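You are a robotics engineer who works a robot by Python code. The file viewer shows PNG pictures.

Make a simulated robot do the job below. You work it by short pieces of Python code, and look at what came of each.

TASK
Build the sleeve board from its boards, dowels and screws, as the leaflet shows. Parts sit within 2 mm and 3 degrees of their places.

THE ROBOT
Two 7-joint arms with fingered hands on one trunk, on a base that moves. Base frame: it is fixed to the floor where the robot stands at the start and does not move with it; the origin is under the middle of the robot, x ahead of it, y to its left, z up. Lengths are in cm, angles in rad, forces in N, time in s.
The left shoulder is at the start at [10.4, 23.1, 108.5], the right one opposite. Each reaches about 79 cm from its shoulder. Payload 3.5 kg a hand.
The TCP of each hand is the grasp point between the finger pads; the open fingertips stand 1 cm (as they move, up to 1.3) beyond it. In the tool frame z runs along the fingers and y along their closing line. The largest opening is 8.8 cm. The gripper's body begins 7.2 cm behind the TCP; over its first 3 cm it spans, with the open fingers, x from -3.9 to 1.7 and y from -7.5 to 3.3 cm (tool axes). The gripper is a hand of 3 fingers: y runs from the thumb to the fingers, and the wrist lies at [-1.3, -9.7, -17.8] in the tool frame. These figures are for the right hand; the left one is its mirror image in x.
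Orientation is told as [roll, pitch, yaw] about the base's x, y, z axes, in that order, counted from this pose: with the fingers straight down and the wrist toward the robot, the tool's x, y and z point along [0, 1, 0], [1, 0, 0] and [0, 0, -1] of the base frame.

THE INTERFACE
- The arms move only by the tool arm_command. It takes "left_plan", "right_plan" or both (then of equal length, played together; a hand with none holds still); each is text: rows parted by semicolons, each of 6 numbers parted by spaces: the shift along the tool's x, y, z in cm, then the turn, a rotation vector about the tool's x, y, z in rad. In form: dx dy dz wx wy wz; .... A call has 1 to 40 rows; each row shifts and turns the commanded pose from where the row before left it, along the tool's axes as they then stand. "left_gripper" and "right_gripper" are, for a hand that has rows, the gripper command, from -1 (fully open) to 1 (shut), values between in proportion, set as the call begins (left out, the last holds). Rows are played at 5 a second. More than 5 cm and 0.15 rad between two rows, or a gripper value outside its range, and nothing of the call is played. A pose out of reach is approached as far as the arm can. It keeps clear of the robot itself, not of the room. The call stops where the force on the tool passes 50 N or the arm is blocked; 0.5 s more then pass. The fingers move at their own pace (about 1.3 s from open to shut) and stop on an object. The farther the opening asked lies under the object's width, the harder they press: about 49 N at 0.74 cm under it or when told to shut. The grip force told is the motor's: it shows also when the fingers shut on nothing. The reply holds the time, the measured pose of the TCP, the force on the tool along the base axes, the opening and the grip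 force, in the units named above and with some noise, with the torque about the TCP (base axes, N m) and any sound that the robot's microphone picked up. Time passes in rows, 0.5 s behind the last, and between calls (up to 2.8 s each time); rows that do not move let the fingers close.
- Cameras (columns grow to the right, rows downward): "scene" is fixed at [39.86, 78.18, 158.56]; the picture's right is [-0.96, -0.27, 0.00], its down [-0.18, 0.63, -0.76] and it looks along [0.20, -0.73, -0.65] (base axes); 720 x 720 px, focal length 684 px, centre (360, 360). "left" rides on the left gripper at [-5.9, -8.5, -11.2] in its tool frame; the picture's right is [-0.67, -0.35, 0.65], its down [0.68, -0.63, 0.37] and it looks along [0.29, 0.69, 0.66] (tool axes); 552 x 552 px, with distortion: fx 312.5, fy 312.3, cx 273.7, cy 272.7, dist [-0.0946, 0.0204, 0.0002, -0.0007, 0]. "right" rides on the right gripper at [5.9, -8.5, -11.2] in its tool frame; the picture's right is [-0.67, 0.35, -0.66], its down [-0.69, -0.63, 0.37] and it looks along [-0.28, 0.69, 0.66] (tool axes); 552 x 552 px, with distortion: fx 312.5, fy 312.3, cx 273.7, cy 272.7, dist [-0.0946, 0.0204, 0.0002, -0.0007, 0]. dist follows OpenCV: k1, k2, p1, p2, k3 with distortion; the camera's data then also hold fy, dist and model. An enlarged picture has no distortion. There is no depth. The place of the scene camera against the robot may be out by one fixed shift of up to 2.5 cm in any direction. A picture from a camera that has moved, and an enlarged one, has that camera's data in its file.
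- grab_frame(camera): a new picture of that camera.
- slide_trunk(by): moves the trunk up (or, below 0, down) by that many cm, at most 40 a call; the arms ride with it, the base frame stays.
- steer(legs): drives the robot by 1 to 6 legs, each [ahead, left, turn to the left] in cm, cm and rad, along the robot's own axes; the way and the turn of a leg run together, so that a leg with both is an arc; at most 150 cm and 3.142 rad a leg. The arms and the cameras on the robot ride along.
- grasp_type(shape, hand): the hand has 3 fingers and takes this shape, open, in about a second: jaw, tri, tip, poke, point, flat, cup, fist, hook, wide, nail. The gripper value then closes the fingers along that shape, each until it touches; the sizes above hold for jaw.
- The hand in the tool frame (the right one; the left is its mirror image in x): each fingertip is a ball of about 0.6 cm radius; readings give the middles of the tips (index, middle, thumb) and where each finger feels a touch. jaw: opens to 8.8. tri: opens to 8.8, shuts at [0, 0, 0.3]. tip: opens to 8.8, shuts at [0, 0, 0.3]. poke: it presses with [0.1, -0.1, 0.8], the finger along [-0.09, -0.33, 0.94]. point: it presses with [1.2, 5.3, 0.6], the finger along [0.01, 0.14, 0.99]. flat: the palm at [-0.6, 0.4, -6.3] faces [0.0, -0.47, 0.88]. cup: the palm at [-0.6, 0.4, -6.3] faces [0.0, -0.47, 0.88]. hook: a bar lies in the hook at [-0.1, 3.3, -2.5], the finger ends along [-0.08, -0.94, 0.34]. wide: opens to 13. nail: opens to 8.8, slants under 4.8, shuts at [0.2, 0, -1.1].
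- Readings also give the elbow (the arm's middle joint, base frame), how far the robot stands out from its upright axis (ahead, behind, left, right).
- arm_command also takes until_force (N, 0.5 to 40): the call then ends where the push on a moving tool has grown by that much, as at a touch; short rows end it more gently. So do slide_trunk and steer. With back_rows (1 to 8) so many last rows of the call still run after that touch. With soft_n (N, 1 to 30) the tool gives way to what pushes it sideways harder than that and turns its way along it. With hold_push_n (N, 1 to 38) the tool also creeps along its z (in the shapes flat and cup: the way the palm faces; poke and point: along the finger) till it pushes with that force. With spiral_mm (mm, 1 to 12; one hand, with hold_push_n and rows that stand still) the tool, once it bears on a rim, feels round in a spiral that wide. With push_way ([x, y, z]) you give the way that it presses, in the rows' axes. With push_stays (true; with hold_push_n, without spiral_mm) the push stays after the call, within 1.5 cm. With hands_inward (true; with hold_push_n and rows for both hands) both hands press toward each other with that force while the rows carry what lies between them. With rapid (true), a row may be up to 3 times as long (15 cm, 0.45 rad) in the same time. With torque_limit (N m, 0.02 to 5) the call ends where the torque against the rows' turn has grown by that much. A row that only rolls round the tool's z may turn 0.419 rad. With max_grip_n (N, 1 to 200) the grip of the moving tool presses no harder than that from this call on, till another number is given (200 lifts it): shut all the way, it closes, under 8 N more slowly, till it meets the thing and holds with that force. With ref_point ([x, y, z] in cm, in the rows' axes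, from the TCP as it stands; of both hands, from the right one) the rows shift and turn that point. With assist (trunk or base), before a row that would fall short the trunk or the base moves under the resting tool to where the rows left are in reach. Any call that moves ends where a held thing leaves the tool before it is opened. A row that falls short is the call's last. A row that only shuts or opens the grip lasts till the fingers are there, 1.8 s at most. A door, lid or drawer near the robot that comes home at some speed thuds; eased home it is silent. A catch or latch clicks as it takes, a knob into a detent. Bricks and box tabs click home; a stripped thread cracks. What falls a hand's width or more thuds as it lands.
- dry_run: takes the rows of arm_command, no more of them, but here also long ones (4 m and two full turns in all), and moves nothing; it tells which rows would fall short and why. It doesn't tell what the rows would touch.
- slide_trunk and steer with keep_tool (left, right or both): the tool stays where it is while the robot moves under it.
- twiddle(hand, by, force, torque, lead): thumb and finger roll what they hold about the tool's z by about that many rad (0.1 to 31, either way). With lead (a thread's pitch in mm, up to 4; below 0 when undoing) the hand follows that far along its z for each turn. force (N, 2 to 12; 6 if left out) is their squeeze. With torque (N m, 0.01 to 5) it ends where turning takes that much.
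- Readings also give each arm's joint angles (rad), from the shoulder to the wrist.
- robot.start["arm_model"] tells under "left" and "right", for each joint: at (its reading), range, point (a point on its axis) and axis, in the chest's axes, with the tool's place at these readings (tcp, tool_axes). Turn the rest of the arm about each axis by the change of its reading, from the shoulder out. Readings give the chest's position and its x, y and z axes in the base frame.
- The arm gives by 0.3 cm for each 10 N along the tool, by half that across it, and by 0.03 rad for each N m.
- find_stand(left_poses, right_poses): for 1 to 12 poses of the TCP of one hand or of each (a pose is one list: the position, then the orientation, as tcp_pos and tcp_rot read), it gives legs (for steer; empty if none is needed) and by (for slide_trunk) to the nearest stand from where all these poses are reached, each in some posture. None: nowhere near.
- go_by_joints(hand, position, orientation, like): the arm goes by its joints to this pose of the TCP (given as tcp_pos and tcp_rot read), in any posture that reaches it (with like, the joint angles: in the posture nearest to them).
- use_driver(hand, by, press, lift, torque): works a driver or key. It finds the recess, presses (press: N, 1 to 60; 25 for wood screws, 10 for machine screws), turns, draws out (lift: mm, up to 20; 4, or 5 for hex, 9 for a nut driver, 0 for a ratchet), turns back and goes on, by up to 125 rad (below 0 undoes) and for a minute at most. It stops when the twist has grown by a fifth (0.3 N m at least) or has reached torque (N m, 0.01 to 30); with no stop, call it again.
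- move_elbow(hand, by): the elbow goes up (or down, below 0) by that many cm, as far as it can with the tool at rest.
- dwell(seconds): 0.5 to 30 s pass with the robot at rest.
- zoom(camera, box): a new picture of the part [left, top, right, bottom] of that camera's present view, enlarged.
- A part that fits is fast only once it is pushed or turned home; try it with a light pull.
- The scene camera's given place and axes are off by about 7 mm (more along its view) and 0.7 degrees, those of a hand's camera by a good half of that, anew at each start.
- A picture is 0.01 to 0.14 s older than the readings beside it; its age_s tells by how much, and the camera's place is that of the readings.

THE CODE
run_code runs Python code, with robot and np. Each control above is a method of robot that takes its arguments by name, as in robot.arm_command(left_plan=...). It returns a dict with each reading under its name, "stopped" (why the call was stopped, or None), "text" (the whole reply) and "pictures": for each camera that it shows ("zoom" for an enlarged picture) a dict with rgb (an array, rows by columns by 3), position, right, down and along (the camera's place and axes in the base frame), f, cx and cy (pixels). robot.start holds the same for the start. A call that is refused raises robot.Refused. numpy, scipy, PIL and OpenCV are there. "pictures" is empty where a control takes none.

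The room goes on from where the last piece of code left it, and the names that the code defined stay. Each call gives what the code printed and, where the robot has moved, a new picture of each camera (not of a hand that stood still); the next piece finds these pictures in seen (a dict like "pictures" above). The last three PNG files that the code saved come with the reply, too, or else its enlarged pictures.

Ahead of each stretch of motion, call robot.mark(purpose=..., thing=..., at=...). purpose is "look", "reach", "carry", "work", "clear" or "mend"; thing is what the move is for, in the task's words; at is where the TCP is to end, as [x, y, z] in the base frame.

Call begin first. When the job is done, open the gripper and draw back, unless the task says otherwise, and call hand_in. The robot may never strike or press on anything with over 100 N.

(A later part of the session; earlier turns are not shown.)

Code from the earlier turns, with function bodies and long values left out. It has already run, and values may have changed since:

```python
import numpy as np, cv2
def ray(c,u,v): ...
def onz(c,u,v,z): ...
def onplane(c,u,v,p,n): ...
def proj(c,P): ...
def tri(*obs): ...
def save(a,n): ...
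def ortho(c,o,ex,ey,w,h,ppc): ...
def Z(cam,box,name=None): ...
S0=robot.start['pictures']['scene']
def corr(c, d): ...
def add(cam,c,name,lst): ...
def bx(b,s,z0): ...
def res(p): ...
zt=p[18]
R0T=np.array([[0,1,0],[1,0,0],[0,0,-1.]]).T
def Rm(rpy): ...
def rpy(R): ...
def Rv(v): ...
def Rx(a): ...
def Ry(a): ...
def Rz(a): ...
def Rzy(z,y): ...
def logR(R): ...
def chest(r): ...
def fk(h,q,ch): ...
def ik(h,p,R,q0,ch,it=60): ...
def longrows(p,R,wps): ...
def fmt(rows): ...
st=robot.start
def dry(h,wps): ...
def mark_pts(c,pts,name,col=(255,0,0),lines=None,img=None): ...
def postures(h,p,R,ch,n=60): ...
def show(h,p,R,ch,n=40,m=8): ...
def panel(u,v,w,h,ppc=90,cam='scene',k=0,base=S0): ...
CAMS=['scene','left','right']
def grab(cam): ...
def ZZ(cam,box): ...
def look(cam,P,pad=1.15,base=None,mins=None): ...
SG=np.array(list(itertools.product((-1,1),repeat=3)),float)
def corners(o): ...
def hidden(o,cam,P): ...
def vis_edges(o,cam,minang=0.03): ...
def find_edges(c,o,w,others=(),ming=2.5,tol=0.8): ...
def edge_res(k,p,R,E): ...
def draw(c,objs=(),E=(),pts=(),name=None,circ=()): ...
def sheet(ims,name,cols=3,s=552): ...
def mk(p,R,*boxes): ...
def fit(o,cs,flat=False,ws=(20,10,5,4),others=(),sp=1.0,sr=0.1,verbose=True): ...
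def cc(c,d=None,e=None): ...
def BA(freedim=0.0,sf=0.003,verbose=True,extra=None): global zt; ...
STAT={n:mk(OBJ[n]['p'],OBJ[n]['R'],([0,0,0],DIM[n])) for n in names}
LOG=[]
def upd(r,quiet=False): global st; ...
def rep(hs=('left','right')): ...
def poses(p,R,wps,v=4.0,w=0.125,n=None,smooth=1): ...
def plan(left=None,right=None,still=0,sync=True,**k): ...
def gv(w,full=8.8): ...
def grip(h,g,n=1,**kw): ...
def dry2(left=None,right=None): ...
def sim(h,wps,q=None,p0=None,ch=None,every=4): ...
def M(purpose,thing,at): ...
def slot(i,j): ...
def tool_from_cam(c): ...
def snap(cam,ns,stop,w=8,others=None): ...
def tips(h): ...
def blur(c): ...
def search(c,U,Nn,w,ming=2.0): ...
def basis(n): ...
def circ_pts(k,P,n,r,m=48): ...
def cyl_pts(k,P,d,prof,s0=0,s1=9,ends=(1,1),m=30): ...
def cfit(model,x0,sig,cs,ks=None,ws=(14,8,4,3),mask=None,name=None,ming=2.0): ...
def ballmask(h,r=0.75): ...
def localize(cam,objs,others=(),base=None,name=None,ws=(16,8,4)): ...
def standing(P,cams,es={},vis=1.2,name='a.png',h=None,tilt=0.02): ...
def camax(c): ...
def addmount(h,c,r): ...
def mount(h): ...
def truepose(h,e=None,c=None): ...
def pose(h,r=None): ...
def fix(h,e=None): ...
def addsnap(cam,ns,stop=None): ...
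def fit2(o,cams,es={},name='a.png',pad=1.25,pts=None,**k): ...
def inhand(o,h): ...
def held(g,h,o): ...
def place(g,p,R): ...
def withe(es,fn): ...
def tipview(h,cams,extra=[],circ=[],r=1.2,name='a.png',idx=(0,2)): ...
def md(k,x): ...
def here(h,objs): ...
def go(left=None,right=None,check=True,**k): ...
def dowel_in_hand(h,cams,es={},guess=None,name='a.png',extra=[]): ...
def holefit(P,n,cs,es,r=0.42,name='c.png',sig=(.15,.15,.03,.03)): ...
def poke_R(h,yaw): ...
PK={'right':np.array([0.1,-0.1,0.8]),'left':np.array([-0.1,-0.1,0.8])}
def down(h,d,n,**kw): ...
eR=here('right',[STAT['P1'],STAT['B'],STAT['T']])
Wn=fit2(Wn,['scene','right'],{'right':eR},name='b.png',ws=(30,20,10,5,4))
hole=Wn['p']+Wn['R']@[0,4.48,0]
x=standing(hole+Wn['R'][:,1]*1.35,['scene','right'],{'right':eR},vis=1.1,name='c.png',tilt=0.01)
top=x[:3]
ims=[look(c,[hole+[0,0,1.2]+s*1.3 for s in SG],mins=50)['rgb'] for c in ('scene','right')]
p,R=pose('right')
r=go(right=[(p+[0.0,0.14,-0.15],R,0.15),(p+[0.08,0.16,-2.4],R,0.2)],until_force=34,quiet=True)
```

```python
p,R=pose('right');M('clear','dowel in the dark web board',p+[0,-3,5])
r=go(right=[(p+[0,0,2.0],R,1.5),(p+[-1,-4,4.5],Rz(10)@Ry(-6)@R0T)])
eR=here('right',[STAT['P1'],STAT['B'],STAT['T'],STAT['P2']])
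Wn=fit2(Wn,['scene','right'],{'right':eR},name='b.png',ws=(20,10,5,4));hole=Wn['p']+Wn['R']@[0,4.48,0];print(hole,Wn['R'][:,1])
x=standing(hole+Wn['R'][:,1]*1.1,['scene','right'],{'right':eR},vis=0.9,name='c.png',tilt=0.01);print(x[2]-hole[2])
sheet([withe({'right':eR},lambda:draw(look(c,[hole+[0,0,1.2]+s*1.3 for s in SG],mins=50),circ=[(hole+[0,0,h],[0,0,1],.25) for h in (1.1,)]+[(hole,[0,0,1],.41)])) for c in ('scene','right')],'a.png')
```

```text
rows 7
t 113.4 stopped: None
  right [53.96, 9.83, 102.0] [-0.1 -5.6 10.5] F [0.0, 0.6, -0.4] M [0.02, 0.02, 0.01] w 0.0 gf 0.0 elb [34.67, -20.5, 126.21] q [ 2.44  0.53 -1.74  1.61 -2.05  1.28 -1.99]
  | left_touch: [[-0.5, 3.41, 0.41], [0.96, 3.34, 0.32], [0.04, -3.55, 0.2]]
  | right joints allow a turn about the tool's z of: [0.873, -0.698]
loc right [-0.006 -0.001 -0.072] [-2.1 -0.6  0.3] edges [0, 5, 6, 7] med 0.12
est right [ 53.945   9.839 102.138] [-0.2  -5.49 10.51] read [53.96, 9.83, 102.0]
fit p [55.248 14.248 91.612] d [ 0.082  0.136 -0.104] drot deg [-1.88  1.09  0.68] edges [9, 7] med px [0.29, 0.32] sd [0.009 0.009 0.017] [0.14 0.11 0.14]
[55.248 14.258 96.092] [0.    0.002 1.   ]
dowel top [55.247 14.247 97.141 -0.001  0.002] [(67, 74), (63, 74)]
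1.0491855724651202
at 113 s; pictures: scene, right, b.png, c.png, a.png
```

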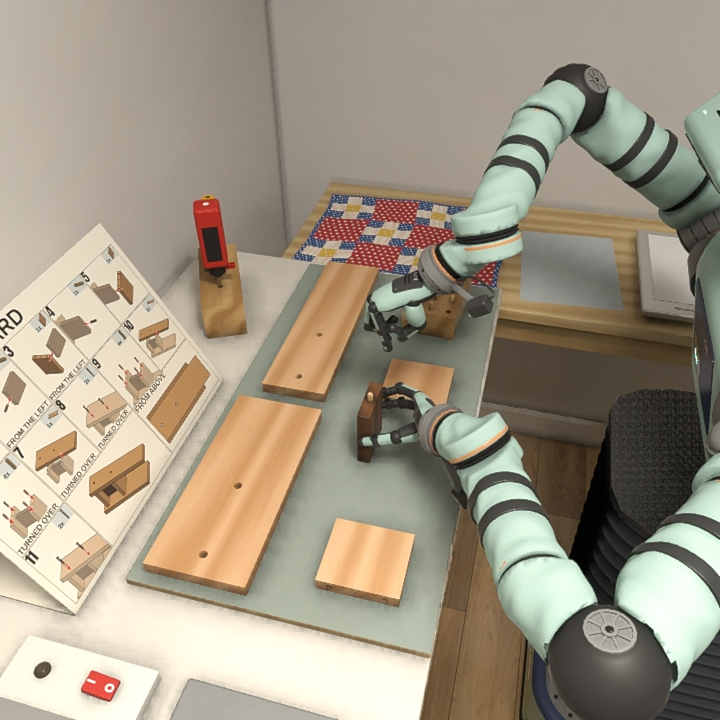

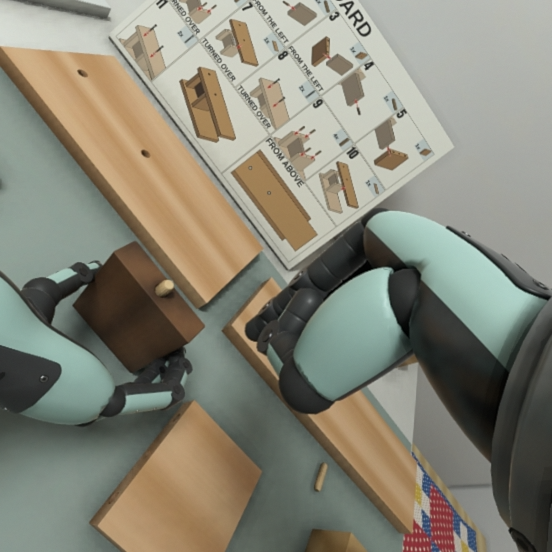

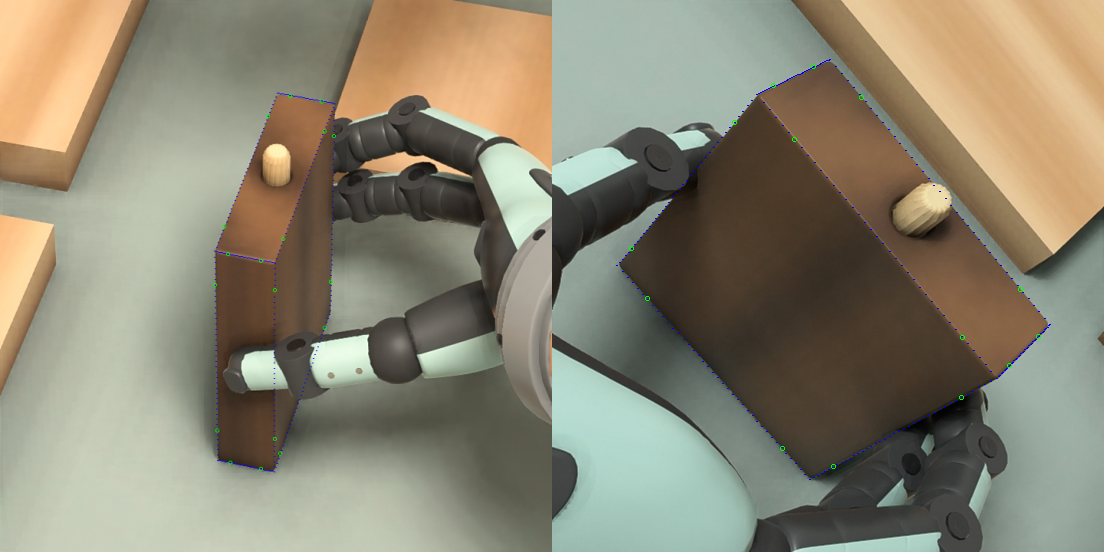

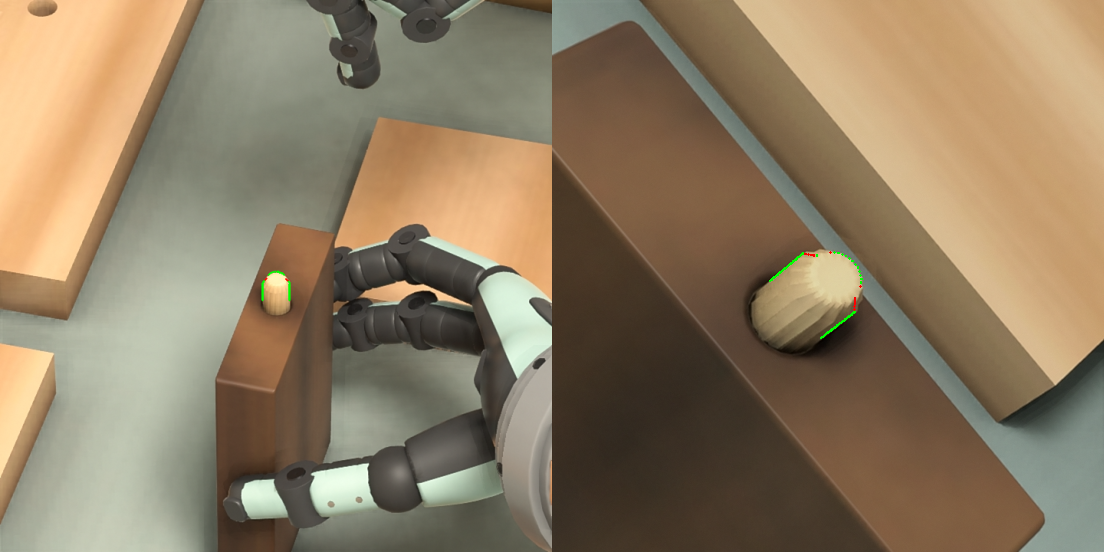

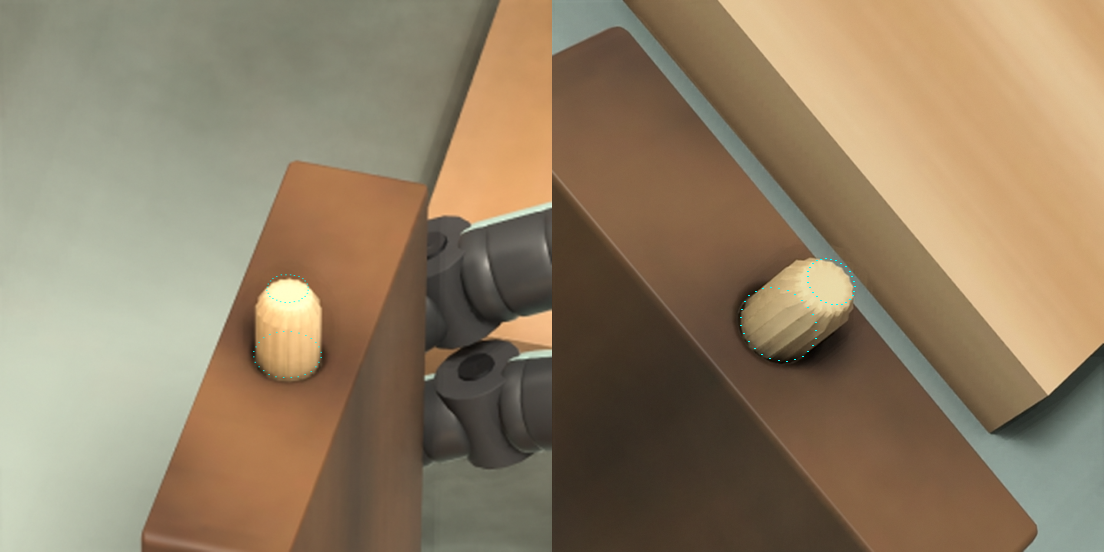

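```python
M('reach','first post',STAT['P2']['p']+[0,0,4])
r=upd(robot.grasp_type(shape='wide',hand='right'),True);print(st['right_fingertips'],st['right_grip_width'])
pl,Rl=pose('left');RLw=Rx(-60)@R0T
P2=STAT['P2'];RP2=Rz(0.5)@R0T;pp=P2['p']+[0,0.2,3.5]
wl=[(pl,Rl,0.01),(pl-Rl[:,2]*0.05,Rl,0.02),(pl-Rl[:,2]*4.5+[0,0,0.3],Rl,1.5),(pl+[-5.5,5,5],Rl@Rv(0.25*logR(Rl.T@RLw))),([48,28,101],RLw)]
wr=[(pp+[0,0,5],RP2),(pp,RP2,2)]
print(dry2(wl,wr))
```

```text
[[0.41, 6.89, -0.97], [-0.88, 6.53, -0.85], [-0.02, -6.66, -0.85]] 12.3
REFUSED give rows for one hand, or as many for the one as for the other
at 115 s; pictures: scene, right
```

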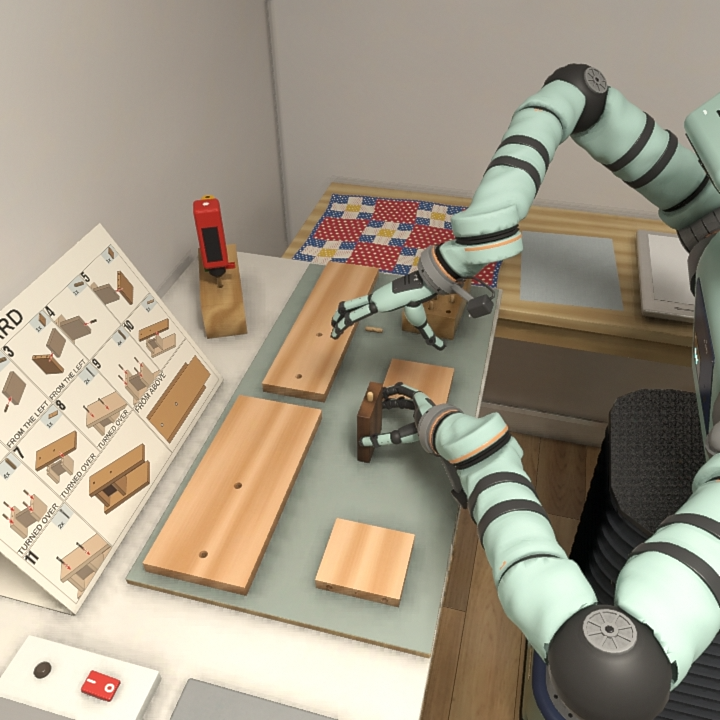

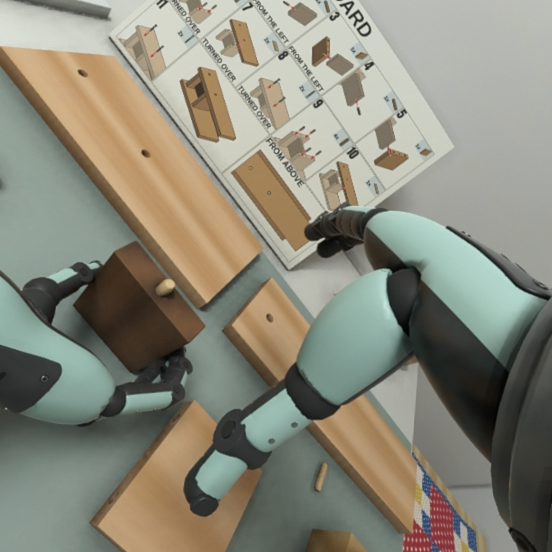

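```python
def dry2(left=None,right=None,**k):
    W={h:x for h,x in (('left',left),('right',right)) if x is not None}
    PS={h:poses(*pose(h),x,**k) for h,x in W.items()};n=max(len(x) for x in PS.values())
    for h in W:
        if len(PS[h])<n: PS[h]=poses(*pose(h),W[h],n=n,**k)
    idx=sorted(set(np.linspace(0,n-1,min(n,40)).round().astype(int)))
    a={h+'_plan':fmt(longrows(*pose(h),[PS[h][i] for i in idx])) for h in W}
    try: return robot.dry_run(**a)['text']
    except robot.Refused as e: return 'REFUSED '+str(e)
wl=[(pl-Rl[:,2]*4.5+[0,0,0.3],Rl,1.5),(pl+[-5.5,5,5],Rl@Rv(0.25*logR(Rl.T@RLw))),([48,28,101],RLw)]
t=dry2(wl,wr);print(t)
if t.startswith('every'):
    M('clear','dark web board',[48,28,101])
    grip('left',-1)
    M('reach','first post',pp)
    r=go(left=wl,right=wr,rg=gv(11.6,13));print(st['right_fingertips'])
```

```text
every row is in reach
left fingertips at the last pose, as now bent (base frame): [[51.8, 27.3, 101.1], [51.8, 28.1, 99.9], [44.2, 27.7, 100.8]]
right fingertips at the last pose, as now bent (base frame): [[57.9, 2.1, 92.7], [57.9, 0.7, 92.6], [43.9, 1.6, 92.8]]
t 116.2 stopped: None
  left [54.61, 14.24, 92.0] [ 64.2   0.3 -90.9] F [-0.1, 0.4, 0.4] M [0.02, 0.01, -0.01] w 8.11 gf 0.1 elb [26.41, 49.11, 106.74] q [ 1.25  1.4  -1.16  2.31  0.44 -0.6   0.14]
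  | left joints allow a turn about the tool's z of: [1.222, -2.269]
  tips [[-0.52, 4.94, 0.12], [0.97, 4.93, 0.29], [-0.07, -4.9, 0.14]]
rows 25
t 123.1 stopped: None
  left [47.86, 27.94, 101.07] [-60.    0.3  -0.1] F [0.3, 0.0, -0.6] M [-0.01, 0.0, 0.0] w 8.1 gf 0.1 elb [10.92, 52.54, 114.22] q [ 2.39  2.04 -2.28  2.09  2.86 -0.54  0.21]
  right [50.83, 1.57, 91.75] [-0.2  0.2  0.5] F [0.6, -1.1, 0.4] M [-0.02, -0.01, -0.01] w 11.87 gf 0.2 elb [36.59, -24.61, 123.56] q [ 2.32  0.65 -1.87  1.92 -2.23  1.31 -1.64]
  | left joints allow a turn about the tool's z of: [0.0, 0.0]
  | right joints allow a turn about the tool's z of: [5.061, -1.047]
[[0.52, 6.31, -0.65], [-0.94, 6.49, -0.49], [0.07, -6.39, -0.68]]
at 123 s; pictures: scene, right, left
```

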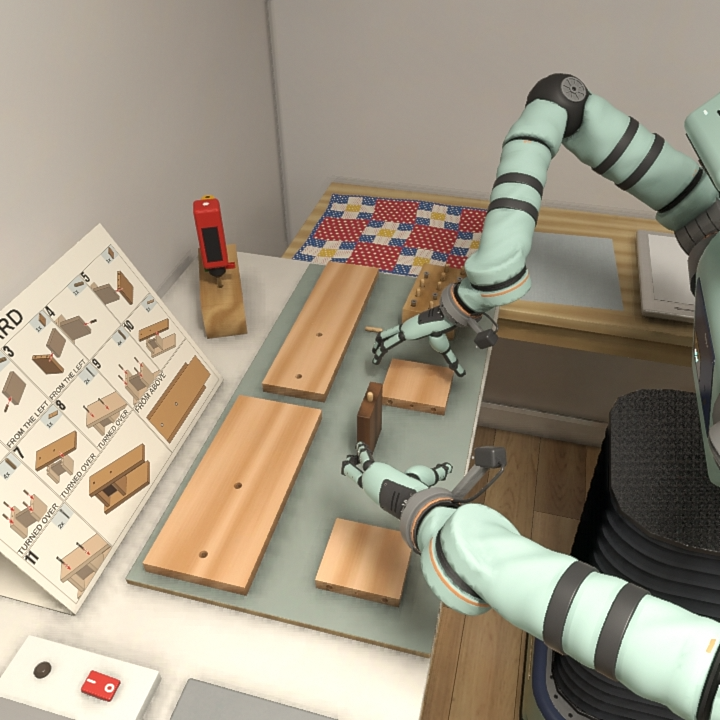

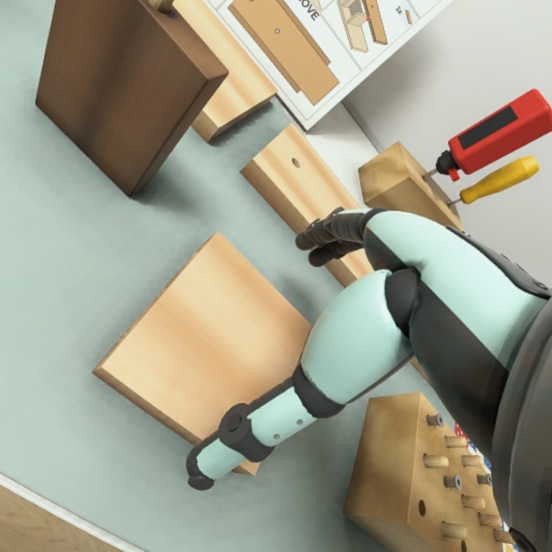

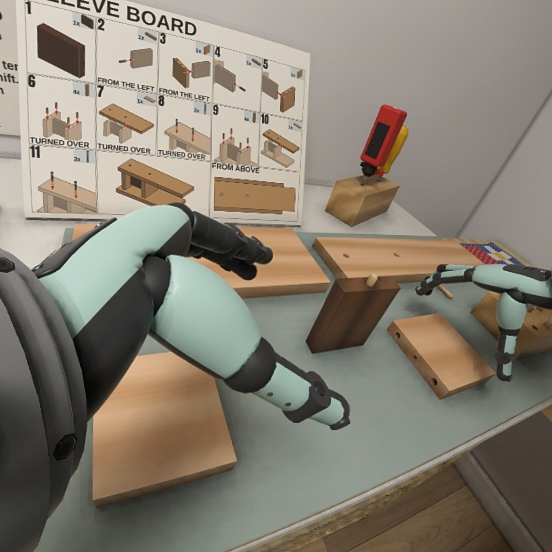

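```python
Wn=fit2(Wn,['scene'],flat=True,ws=(10,5,4));STAT['W1']=dict(Wn);LIVE={'P1','P2','B','T','D','K1','W1'}
ims=addsnap('scene',['W1'])+addsnap('left',['W1','P2','T','D','P1'])+addsnap('right',['W1','P2','K1','T','D'])
sheet(ims,'a.png',4,420)
O=BA(0.03,0.0005,extra=lambda x:[(x[21]-87.12)/0.08]);K=STAT['K1'];Wn=STAT['W1']
eL=here('left',[STAT['W1'],STAT['P2'],STAT['T'],STAT['P1']]);eR=here('right',[STAT['W1'],STAT['P2'],STAT['T'],STAT['K1']])
```

```text
fit p [55.251 14.271 91.612] d [0.003 0.023 0.   ] drot deg [0.  0.  0.2] edges [8] med px [0.22] sd [0.009 0.019 0.   ] [0.   0.   0.17]
scene [ 0.856 -0.241 -1.402] [ 5.6  3.1 10.8 -0. ] sd [0.097 0.061 0.108] [0.4 0.9 0.8 0.5]
left [-0.073  0.337 -0.693] [-8.3 -0.5  0.4  0.2] sd [0.056 0.055 0.082] [1.  1.  1.1 0.4]
right [0.065 0.038 0.065] [-4.9 -1.5 -2.7  0.4] sd [0.063 0.063 0.084] [1.1 1.  1.1 0.4]
zt 87.148 0.052 med px 0.11355357035390222 cost 474.3393106698961
B [69.784 26.044 88.045] [0.   0.   0.44] [13.014 29.993  1.794]
D [ 90.055 -13.51   89.436] [ 0.    0.   26.78] [ 6.998 19.     6.996]
K [ 51.136 -20.109  89.442] [0.   0.   0.46] [ 9.006 15.014  4.587]
K1 [ 51.668 -20.046  89.445] [ 0.    0.   -2.89] [ 8.997 15.002  4.594]
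P1 [50.716 33.4   88.036] [0.   0.   0.44] [9.985 8.984 1.776]
P2 [50.96   1.4   88.038] [0.   0.   0.45] [9.979 8.988 1.779]
T [ 69.243 -10.257  88.05 ] [0.   0.   0.61] [10.015 36.019  1.803]
W [50.842 17.407 88.032] [0.   0.   0.41] [6.924 8.94  1.768]
W1 [55.226 14.283 91.625] [ 69.06 -69.54 -69.39] [6.917 8.938 1.777]
stop errs [0.059 0.069 0.085 0.002 0.002 0.002]
loc left [0.018 0.067 0.027] [-0.2 -0.8  0.3] edges [9, 9, 7, 7] med 0.22
est left [ 47.9    28.021 101.021] [-59.89   0.21  -0.08] read [47.86, 27.94, 101.07]
loc right [-0.051  0.    -0.055] [-0.3  0.  -1.5] edges [8, 8, 5, 7] med 0.26
est right [50.901  1.537 91.63 ] [-0.15  0.17  0.43] read [50.83, 1.57, 91.75]
at 145 s; pictures: a.png
```

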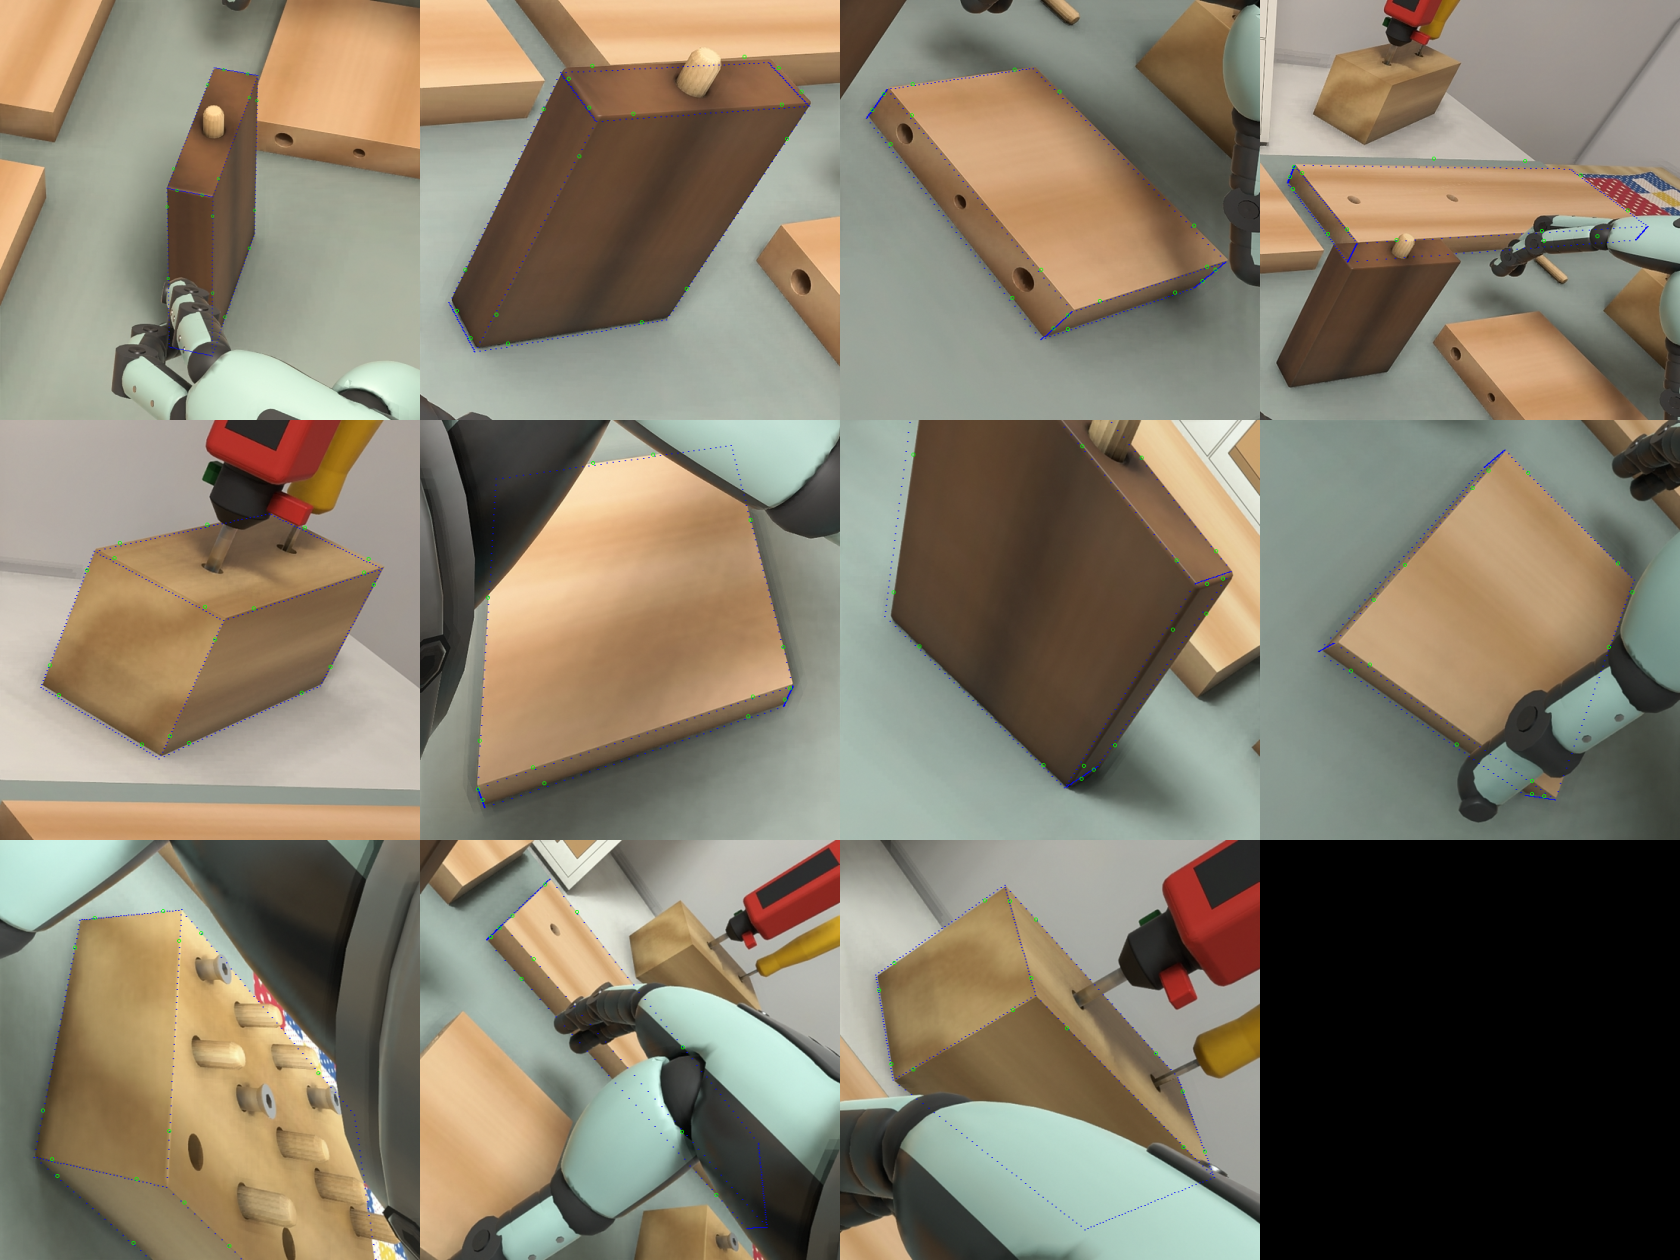

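```python
P2=STAT['P2'];RP2=Rz(0.45)@R0T;pp=np.array([P2['p'][0],P2['p'][1]+0.1,zt+1.0])
M('reach','first post',pp)
r=go(right=[(pp+[0,0,1.5],RP2),(pp,RP2)],v=1.0,until_force=5)
r=grip('right',1,n=2,max_grip_n=25)
p=pose('right')[0]
sheet([look(c,[p+s*[7,3,3] for s in SG],mins=50)['rgb'] for c in CAMS],'a.png')
```

```text
rows 6
t 148.0 stopped: None
  right [51.05, 1.43, 88.12] [-0.2  0.2  0.5] F [-0.5, -0.9, 0.9] M [-0.02, 0.01, 0.02] w 11.87 gf 0.0 elb [37.88, -24.05, 121.4] q [ 2.25  0.61 -1.9   1.92 -2.31  1.29 -1.56]
  | right joints allow a turn about the tool's z of: [5.061, -1.047]
t 149.9 stopped: None
  right [51.06, 1.44, 88.27] [-0.1  0.2  0.5] F [-0.2, 0.2, 3.9] M [0.01, 0.11, 0.04] w 9.57 gf 25.1 elb [37.7, -24.4, 121.28] q [ 2.26  0.62 -1.9   1.92 -2.31  1.29 -1.57]
  | right_touch: [[0.52, 4.8, -0.62], [-0.88, 4.77, 0.18], [0.03, -5.18, -0.6]]
  | right joints allow a turn about the tool's z of: [5.061, -1.047]
  tips [[0.47, 5.24, 0.1], [-0.9, 5.22, 0.19], [0.01, -5.59, -0.2]]
at 153 s; pictures: scene, right, a.png
```

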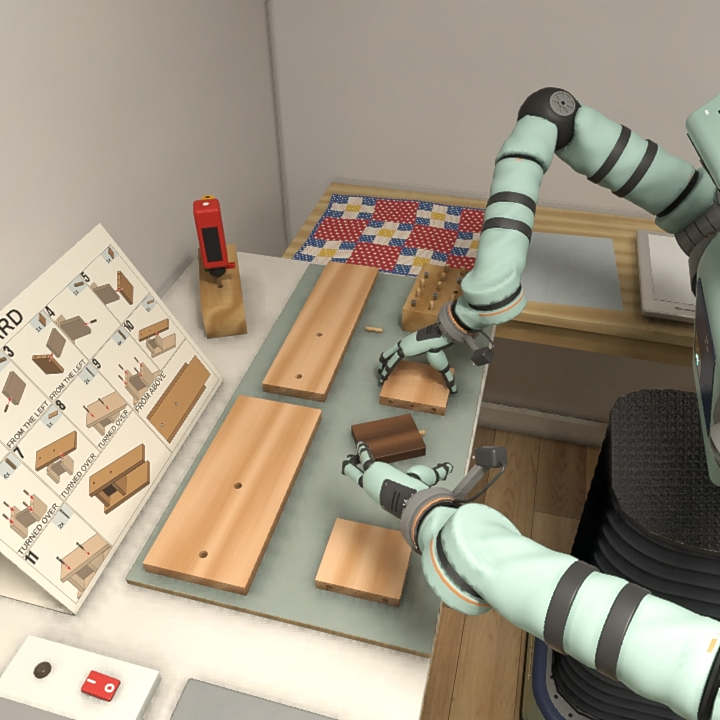

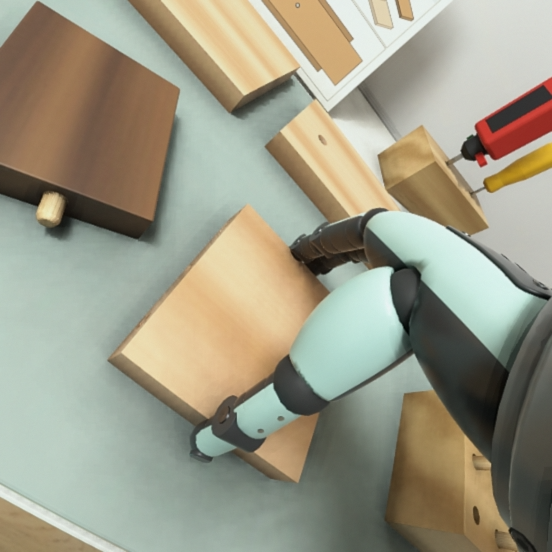

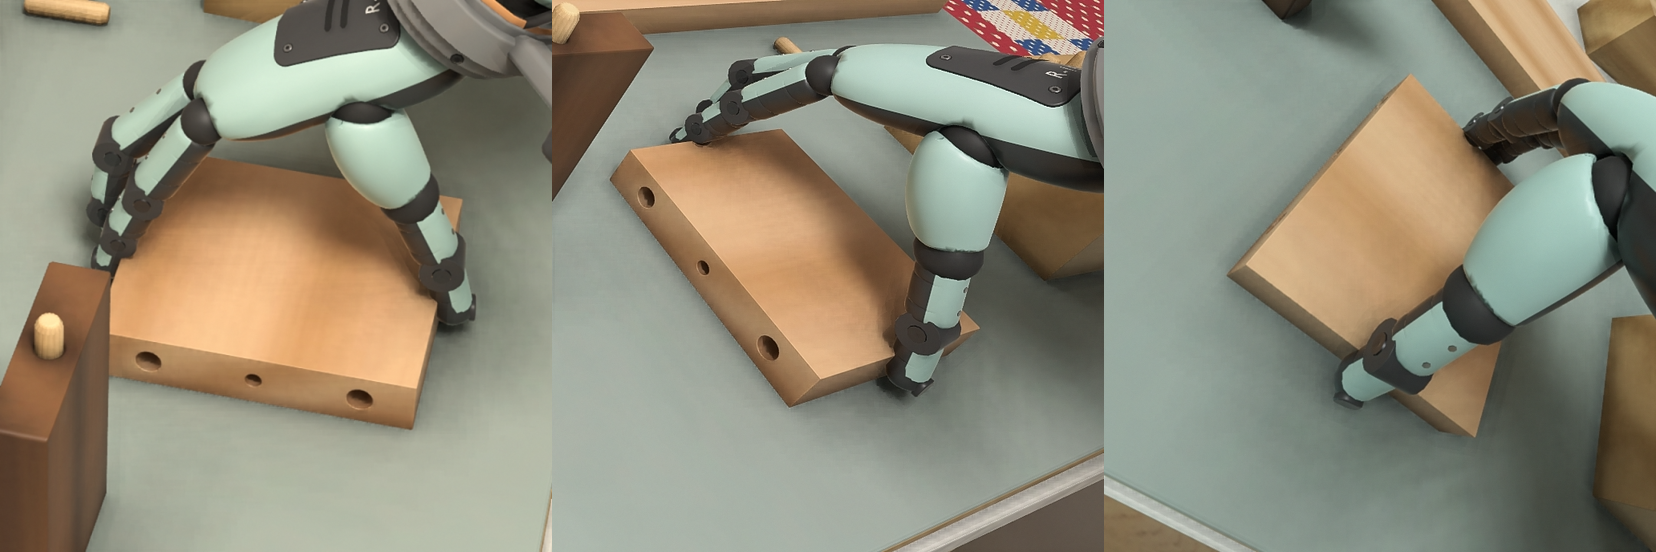

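```python
q=onz(cc(S0),388,435,zt+1.8);print(q)
ims=[]
for i in range(2):
    for c in CAMS:
        z=look(c,[q+s*[6.5,5,1] for s in SG]);ims.append(z['rgb'])
sheet(ims,'a.png')
for l in LOG[-3:]: print(l['clock'],[x for x in l['text'].split('\n') if 'heard' in x])
```

```text
[52.777 13.464 88.948]
123.1 []
148.0 []
149.9 []
at 160 s; pictures: a.png
```

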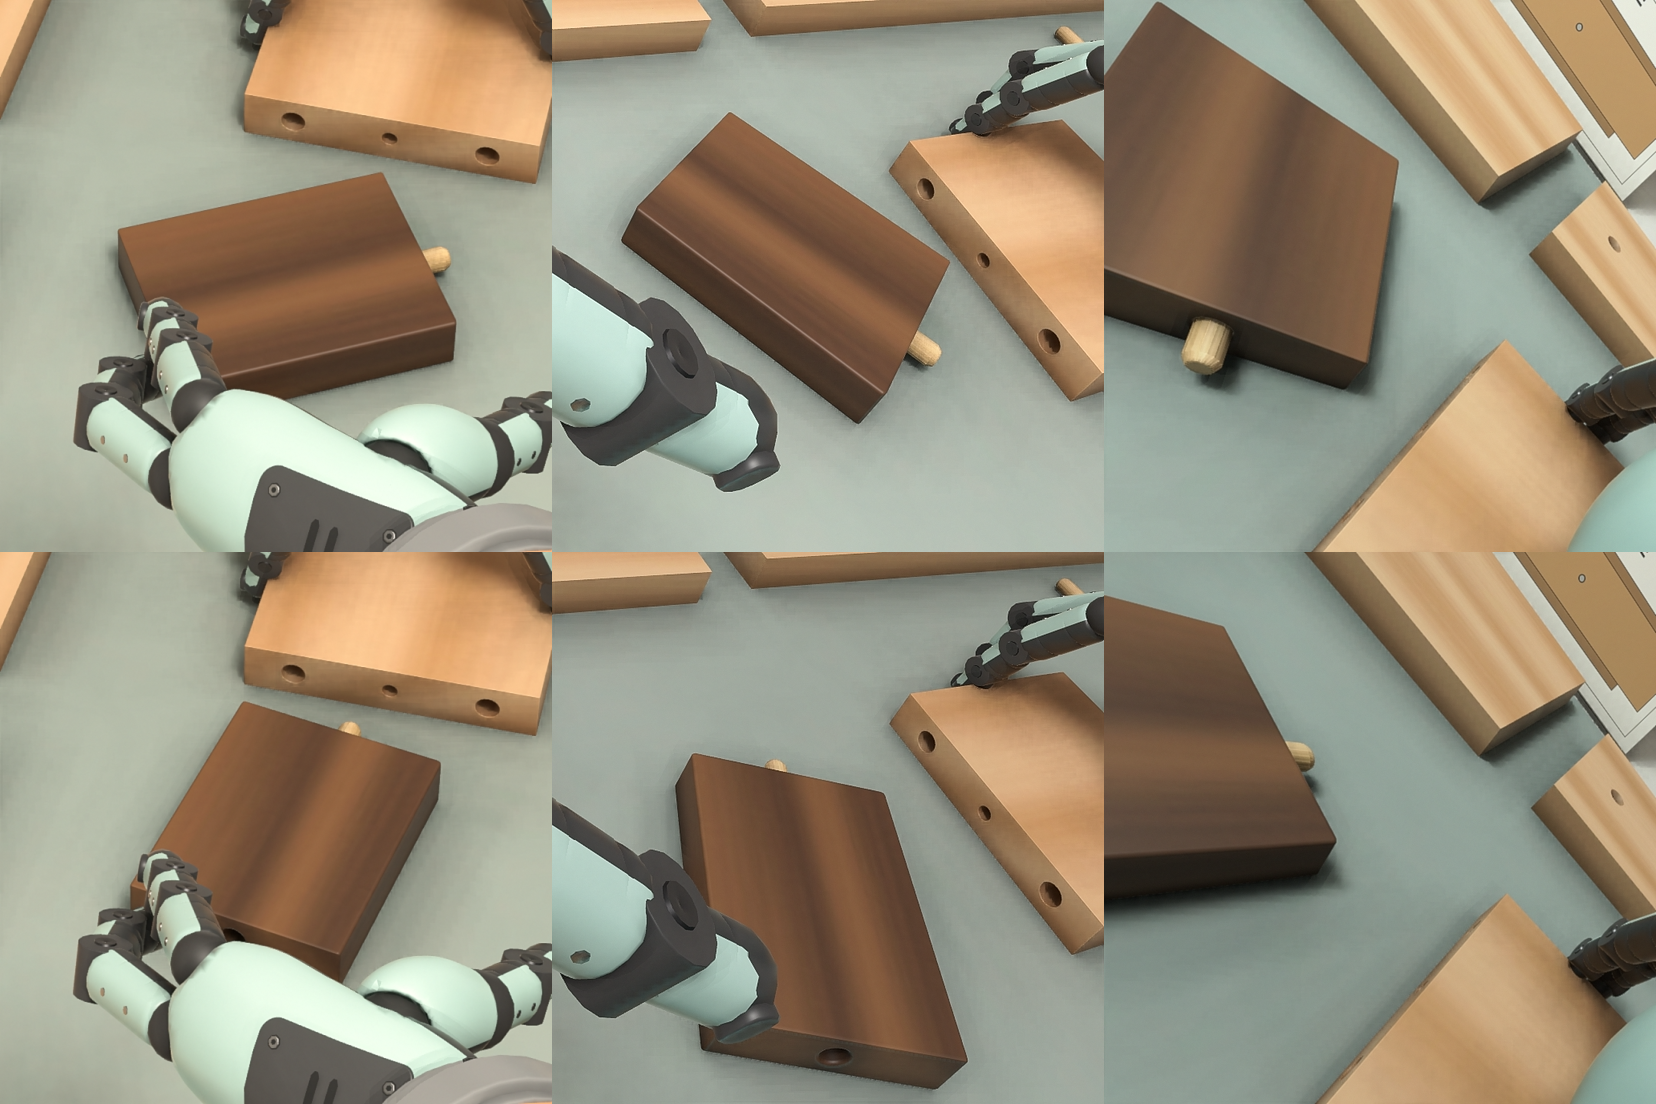

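```python
ims=[]
for i in range(4):
    g=robot.zoom(camera='scene',box=[335,385,455,505]);ims.append(g['pictures']['zoom']['rgb']);print(g['text'],g['pictures']['zoom']['age_s'])
sheet(ims,'a.png',4,420)
```

```text
6.00 times; it has an f, cx and cy of its own 0.088
6.00 times; it has an f, cx and cy of its own 0.069
6.00 times; it has an f, cx and cy of its own 0.098
6.00 times; it has an f, cx and cy of its own 0.08
at 164 s; pictures: a.png
```

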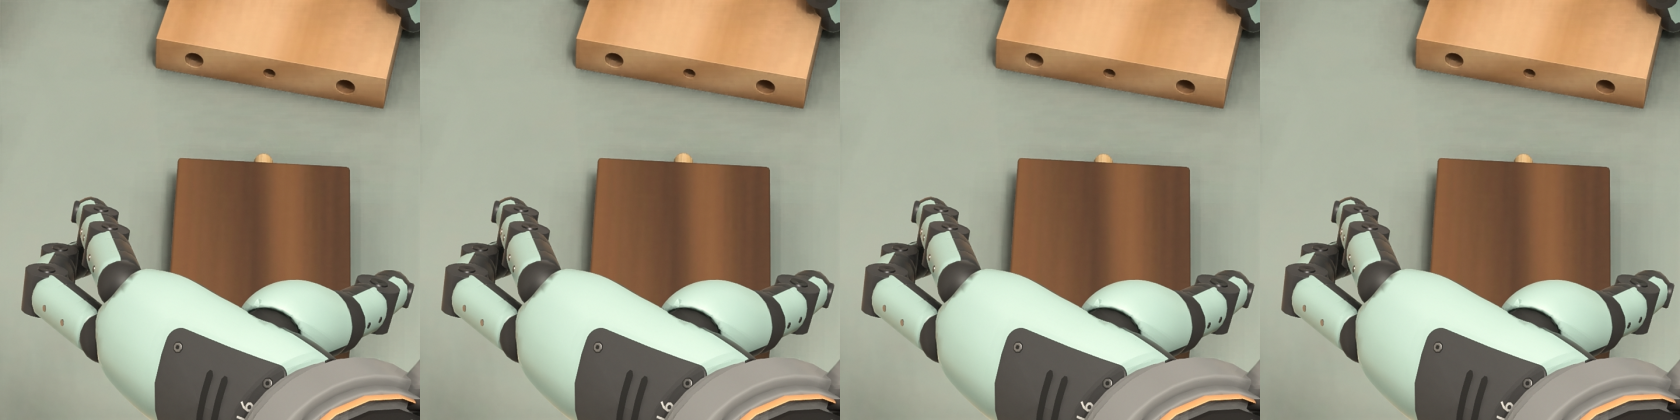

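```python
M('mend','first post',pose('right')[0])
r=grip('right',gv(11.6,13))
ims=[]
for i in range(2):
    for c in CAMS: ims.append(look(c,[np.array([49,16,88])+s*[8,8,1] for s in SG])['rgb'])
sheet(ims,'a.png')
print([l for l in r['text'].split('\n') if 'heard' in l])
```

```text
t 166.4 stopped: None
  right [51.01, 1.52, 88.33] [-0.1  0.6  0.5] F [-0.2, -0.3, 0.2] M [-0.02, -0.02, -0.03] w 11.7 gf 0.0 elb [37.98, -24.22, 121.26] q [ 2.26  0.62 -1.9   1.92 -2.3   1.28 -1.58]
  | right joints allow a turn about the tool's z of: [5.061, -1.047]
  | heard: thud, thud, thud, thud
  tips [[0.48, 6.32, -0.62], [-0.89, 6.43, -0.55], [0.0, -6.65, -0.71]]
['heard: thud, thud, thud, thud']
at 172 s; pictures: scene, right, a.png
```

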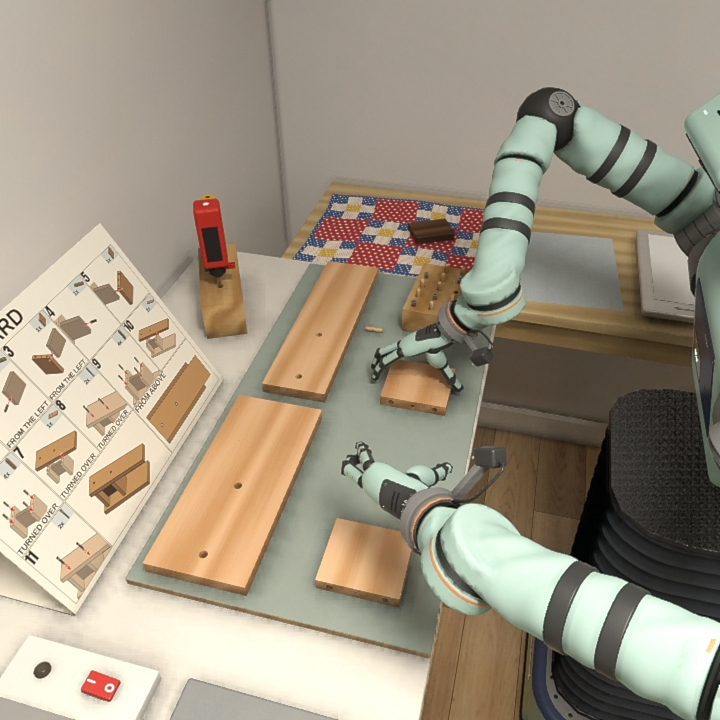

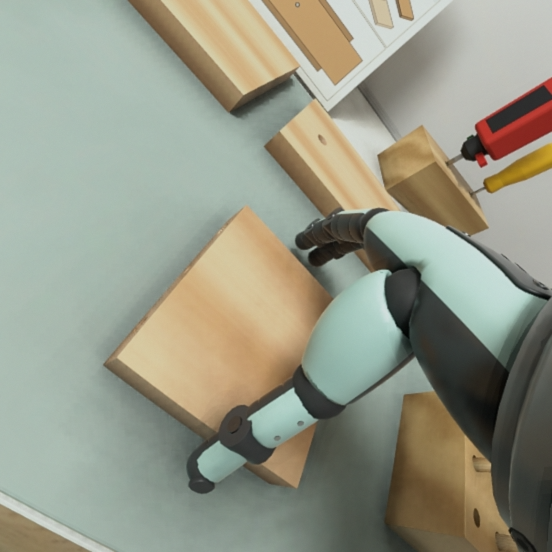

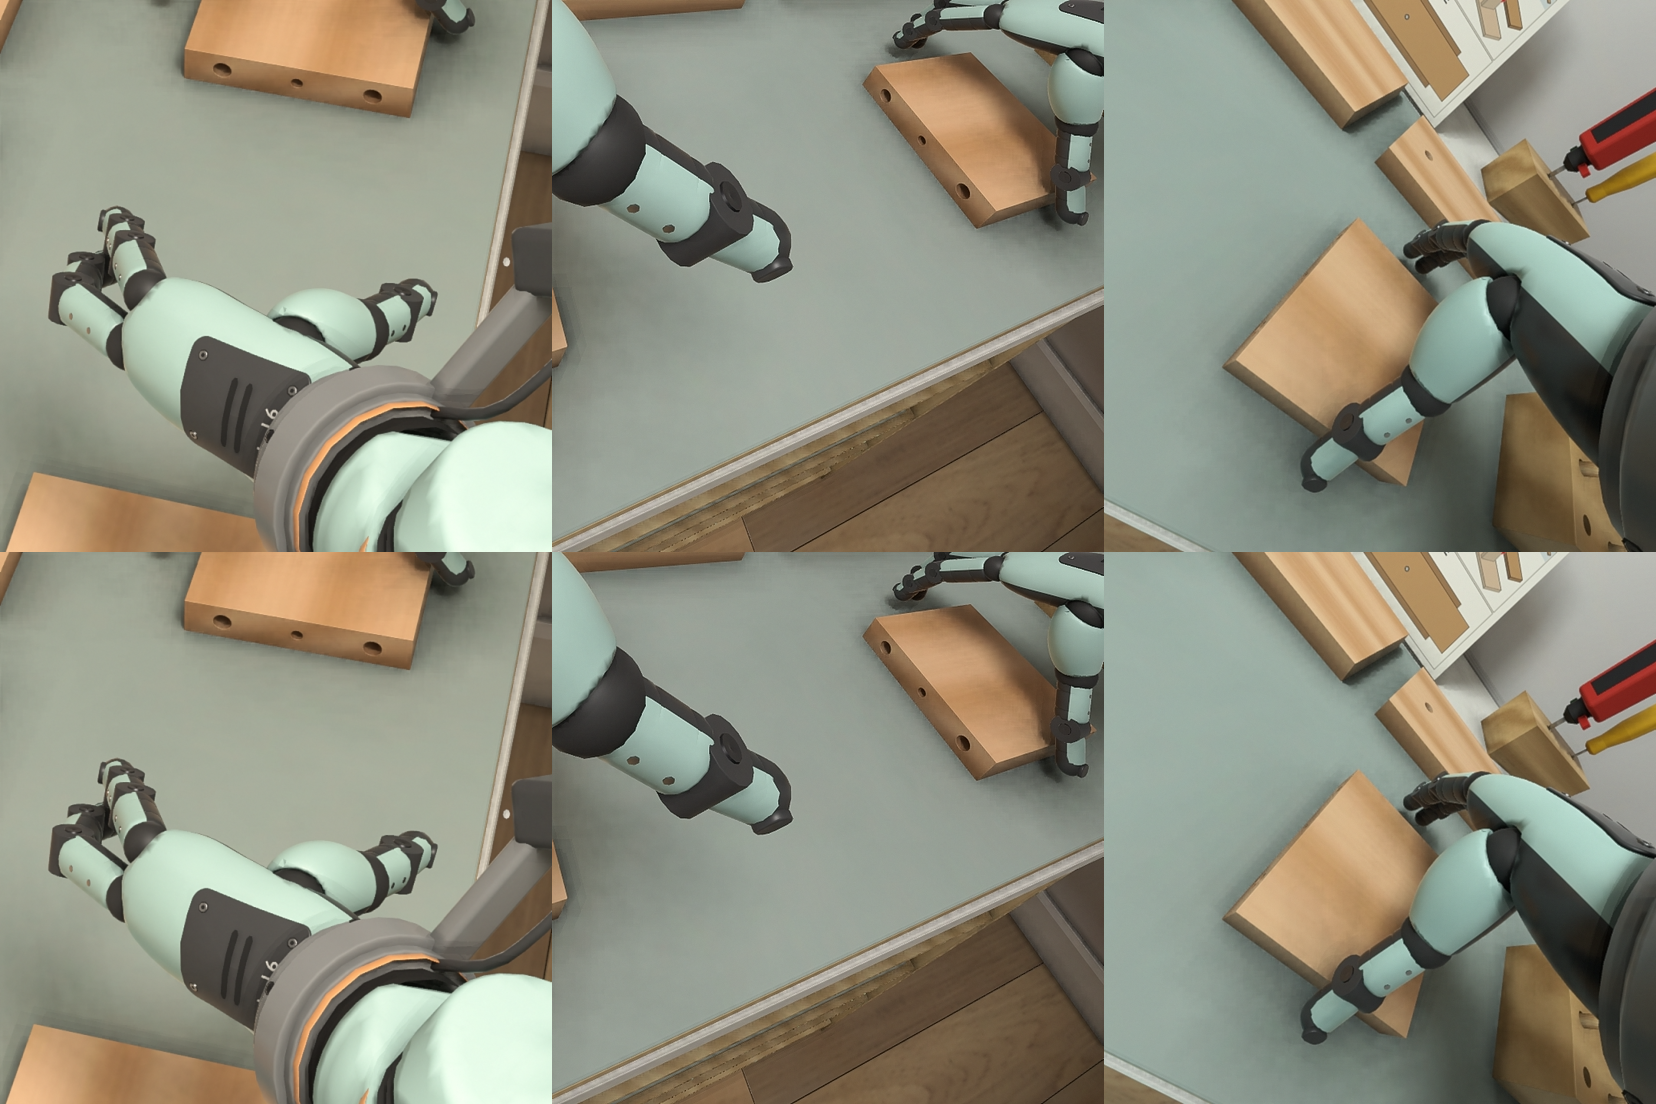

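```python
Q1=ZZ('scene',[395,195,475,275]);Q2=ZZ('scene',[395,195,475,275]);Q3=ZZ('scene',[270,160,720,610])
sheet([Q1['rgb'],Q2['rgb']],'a.png',2,720);save(Q3,'b.png')
```

```text
at 175 s; pictures: a.png, b.png
```

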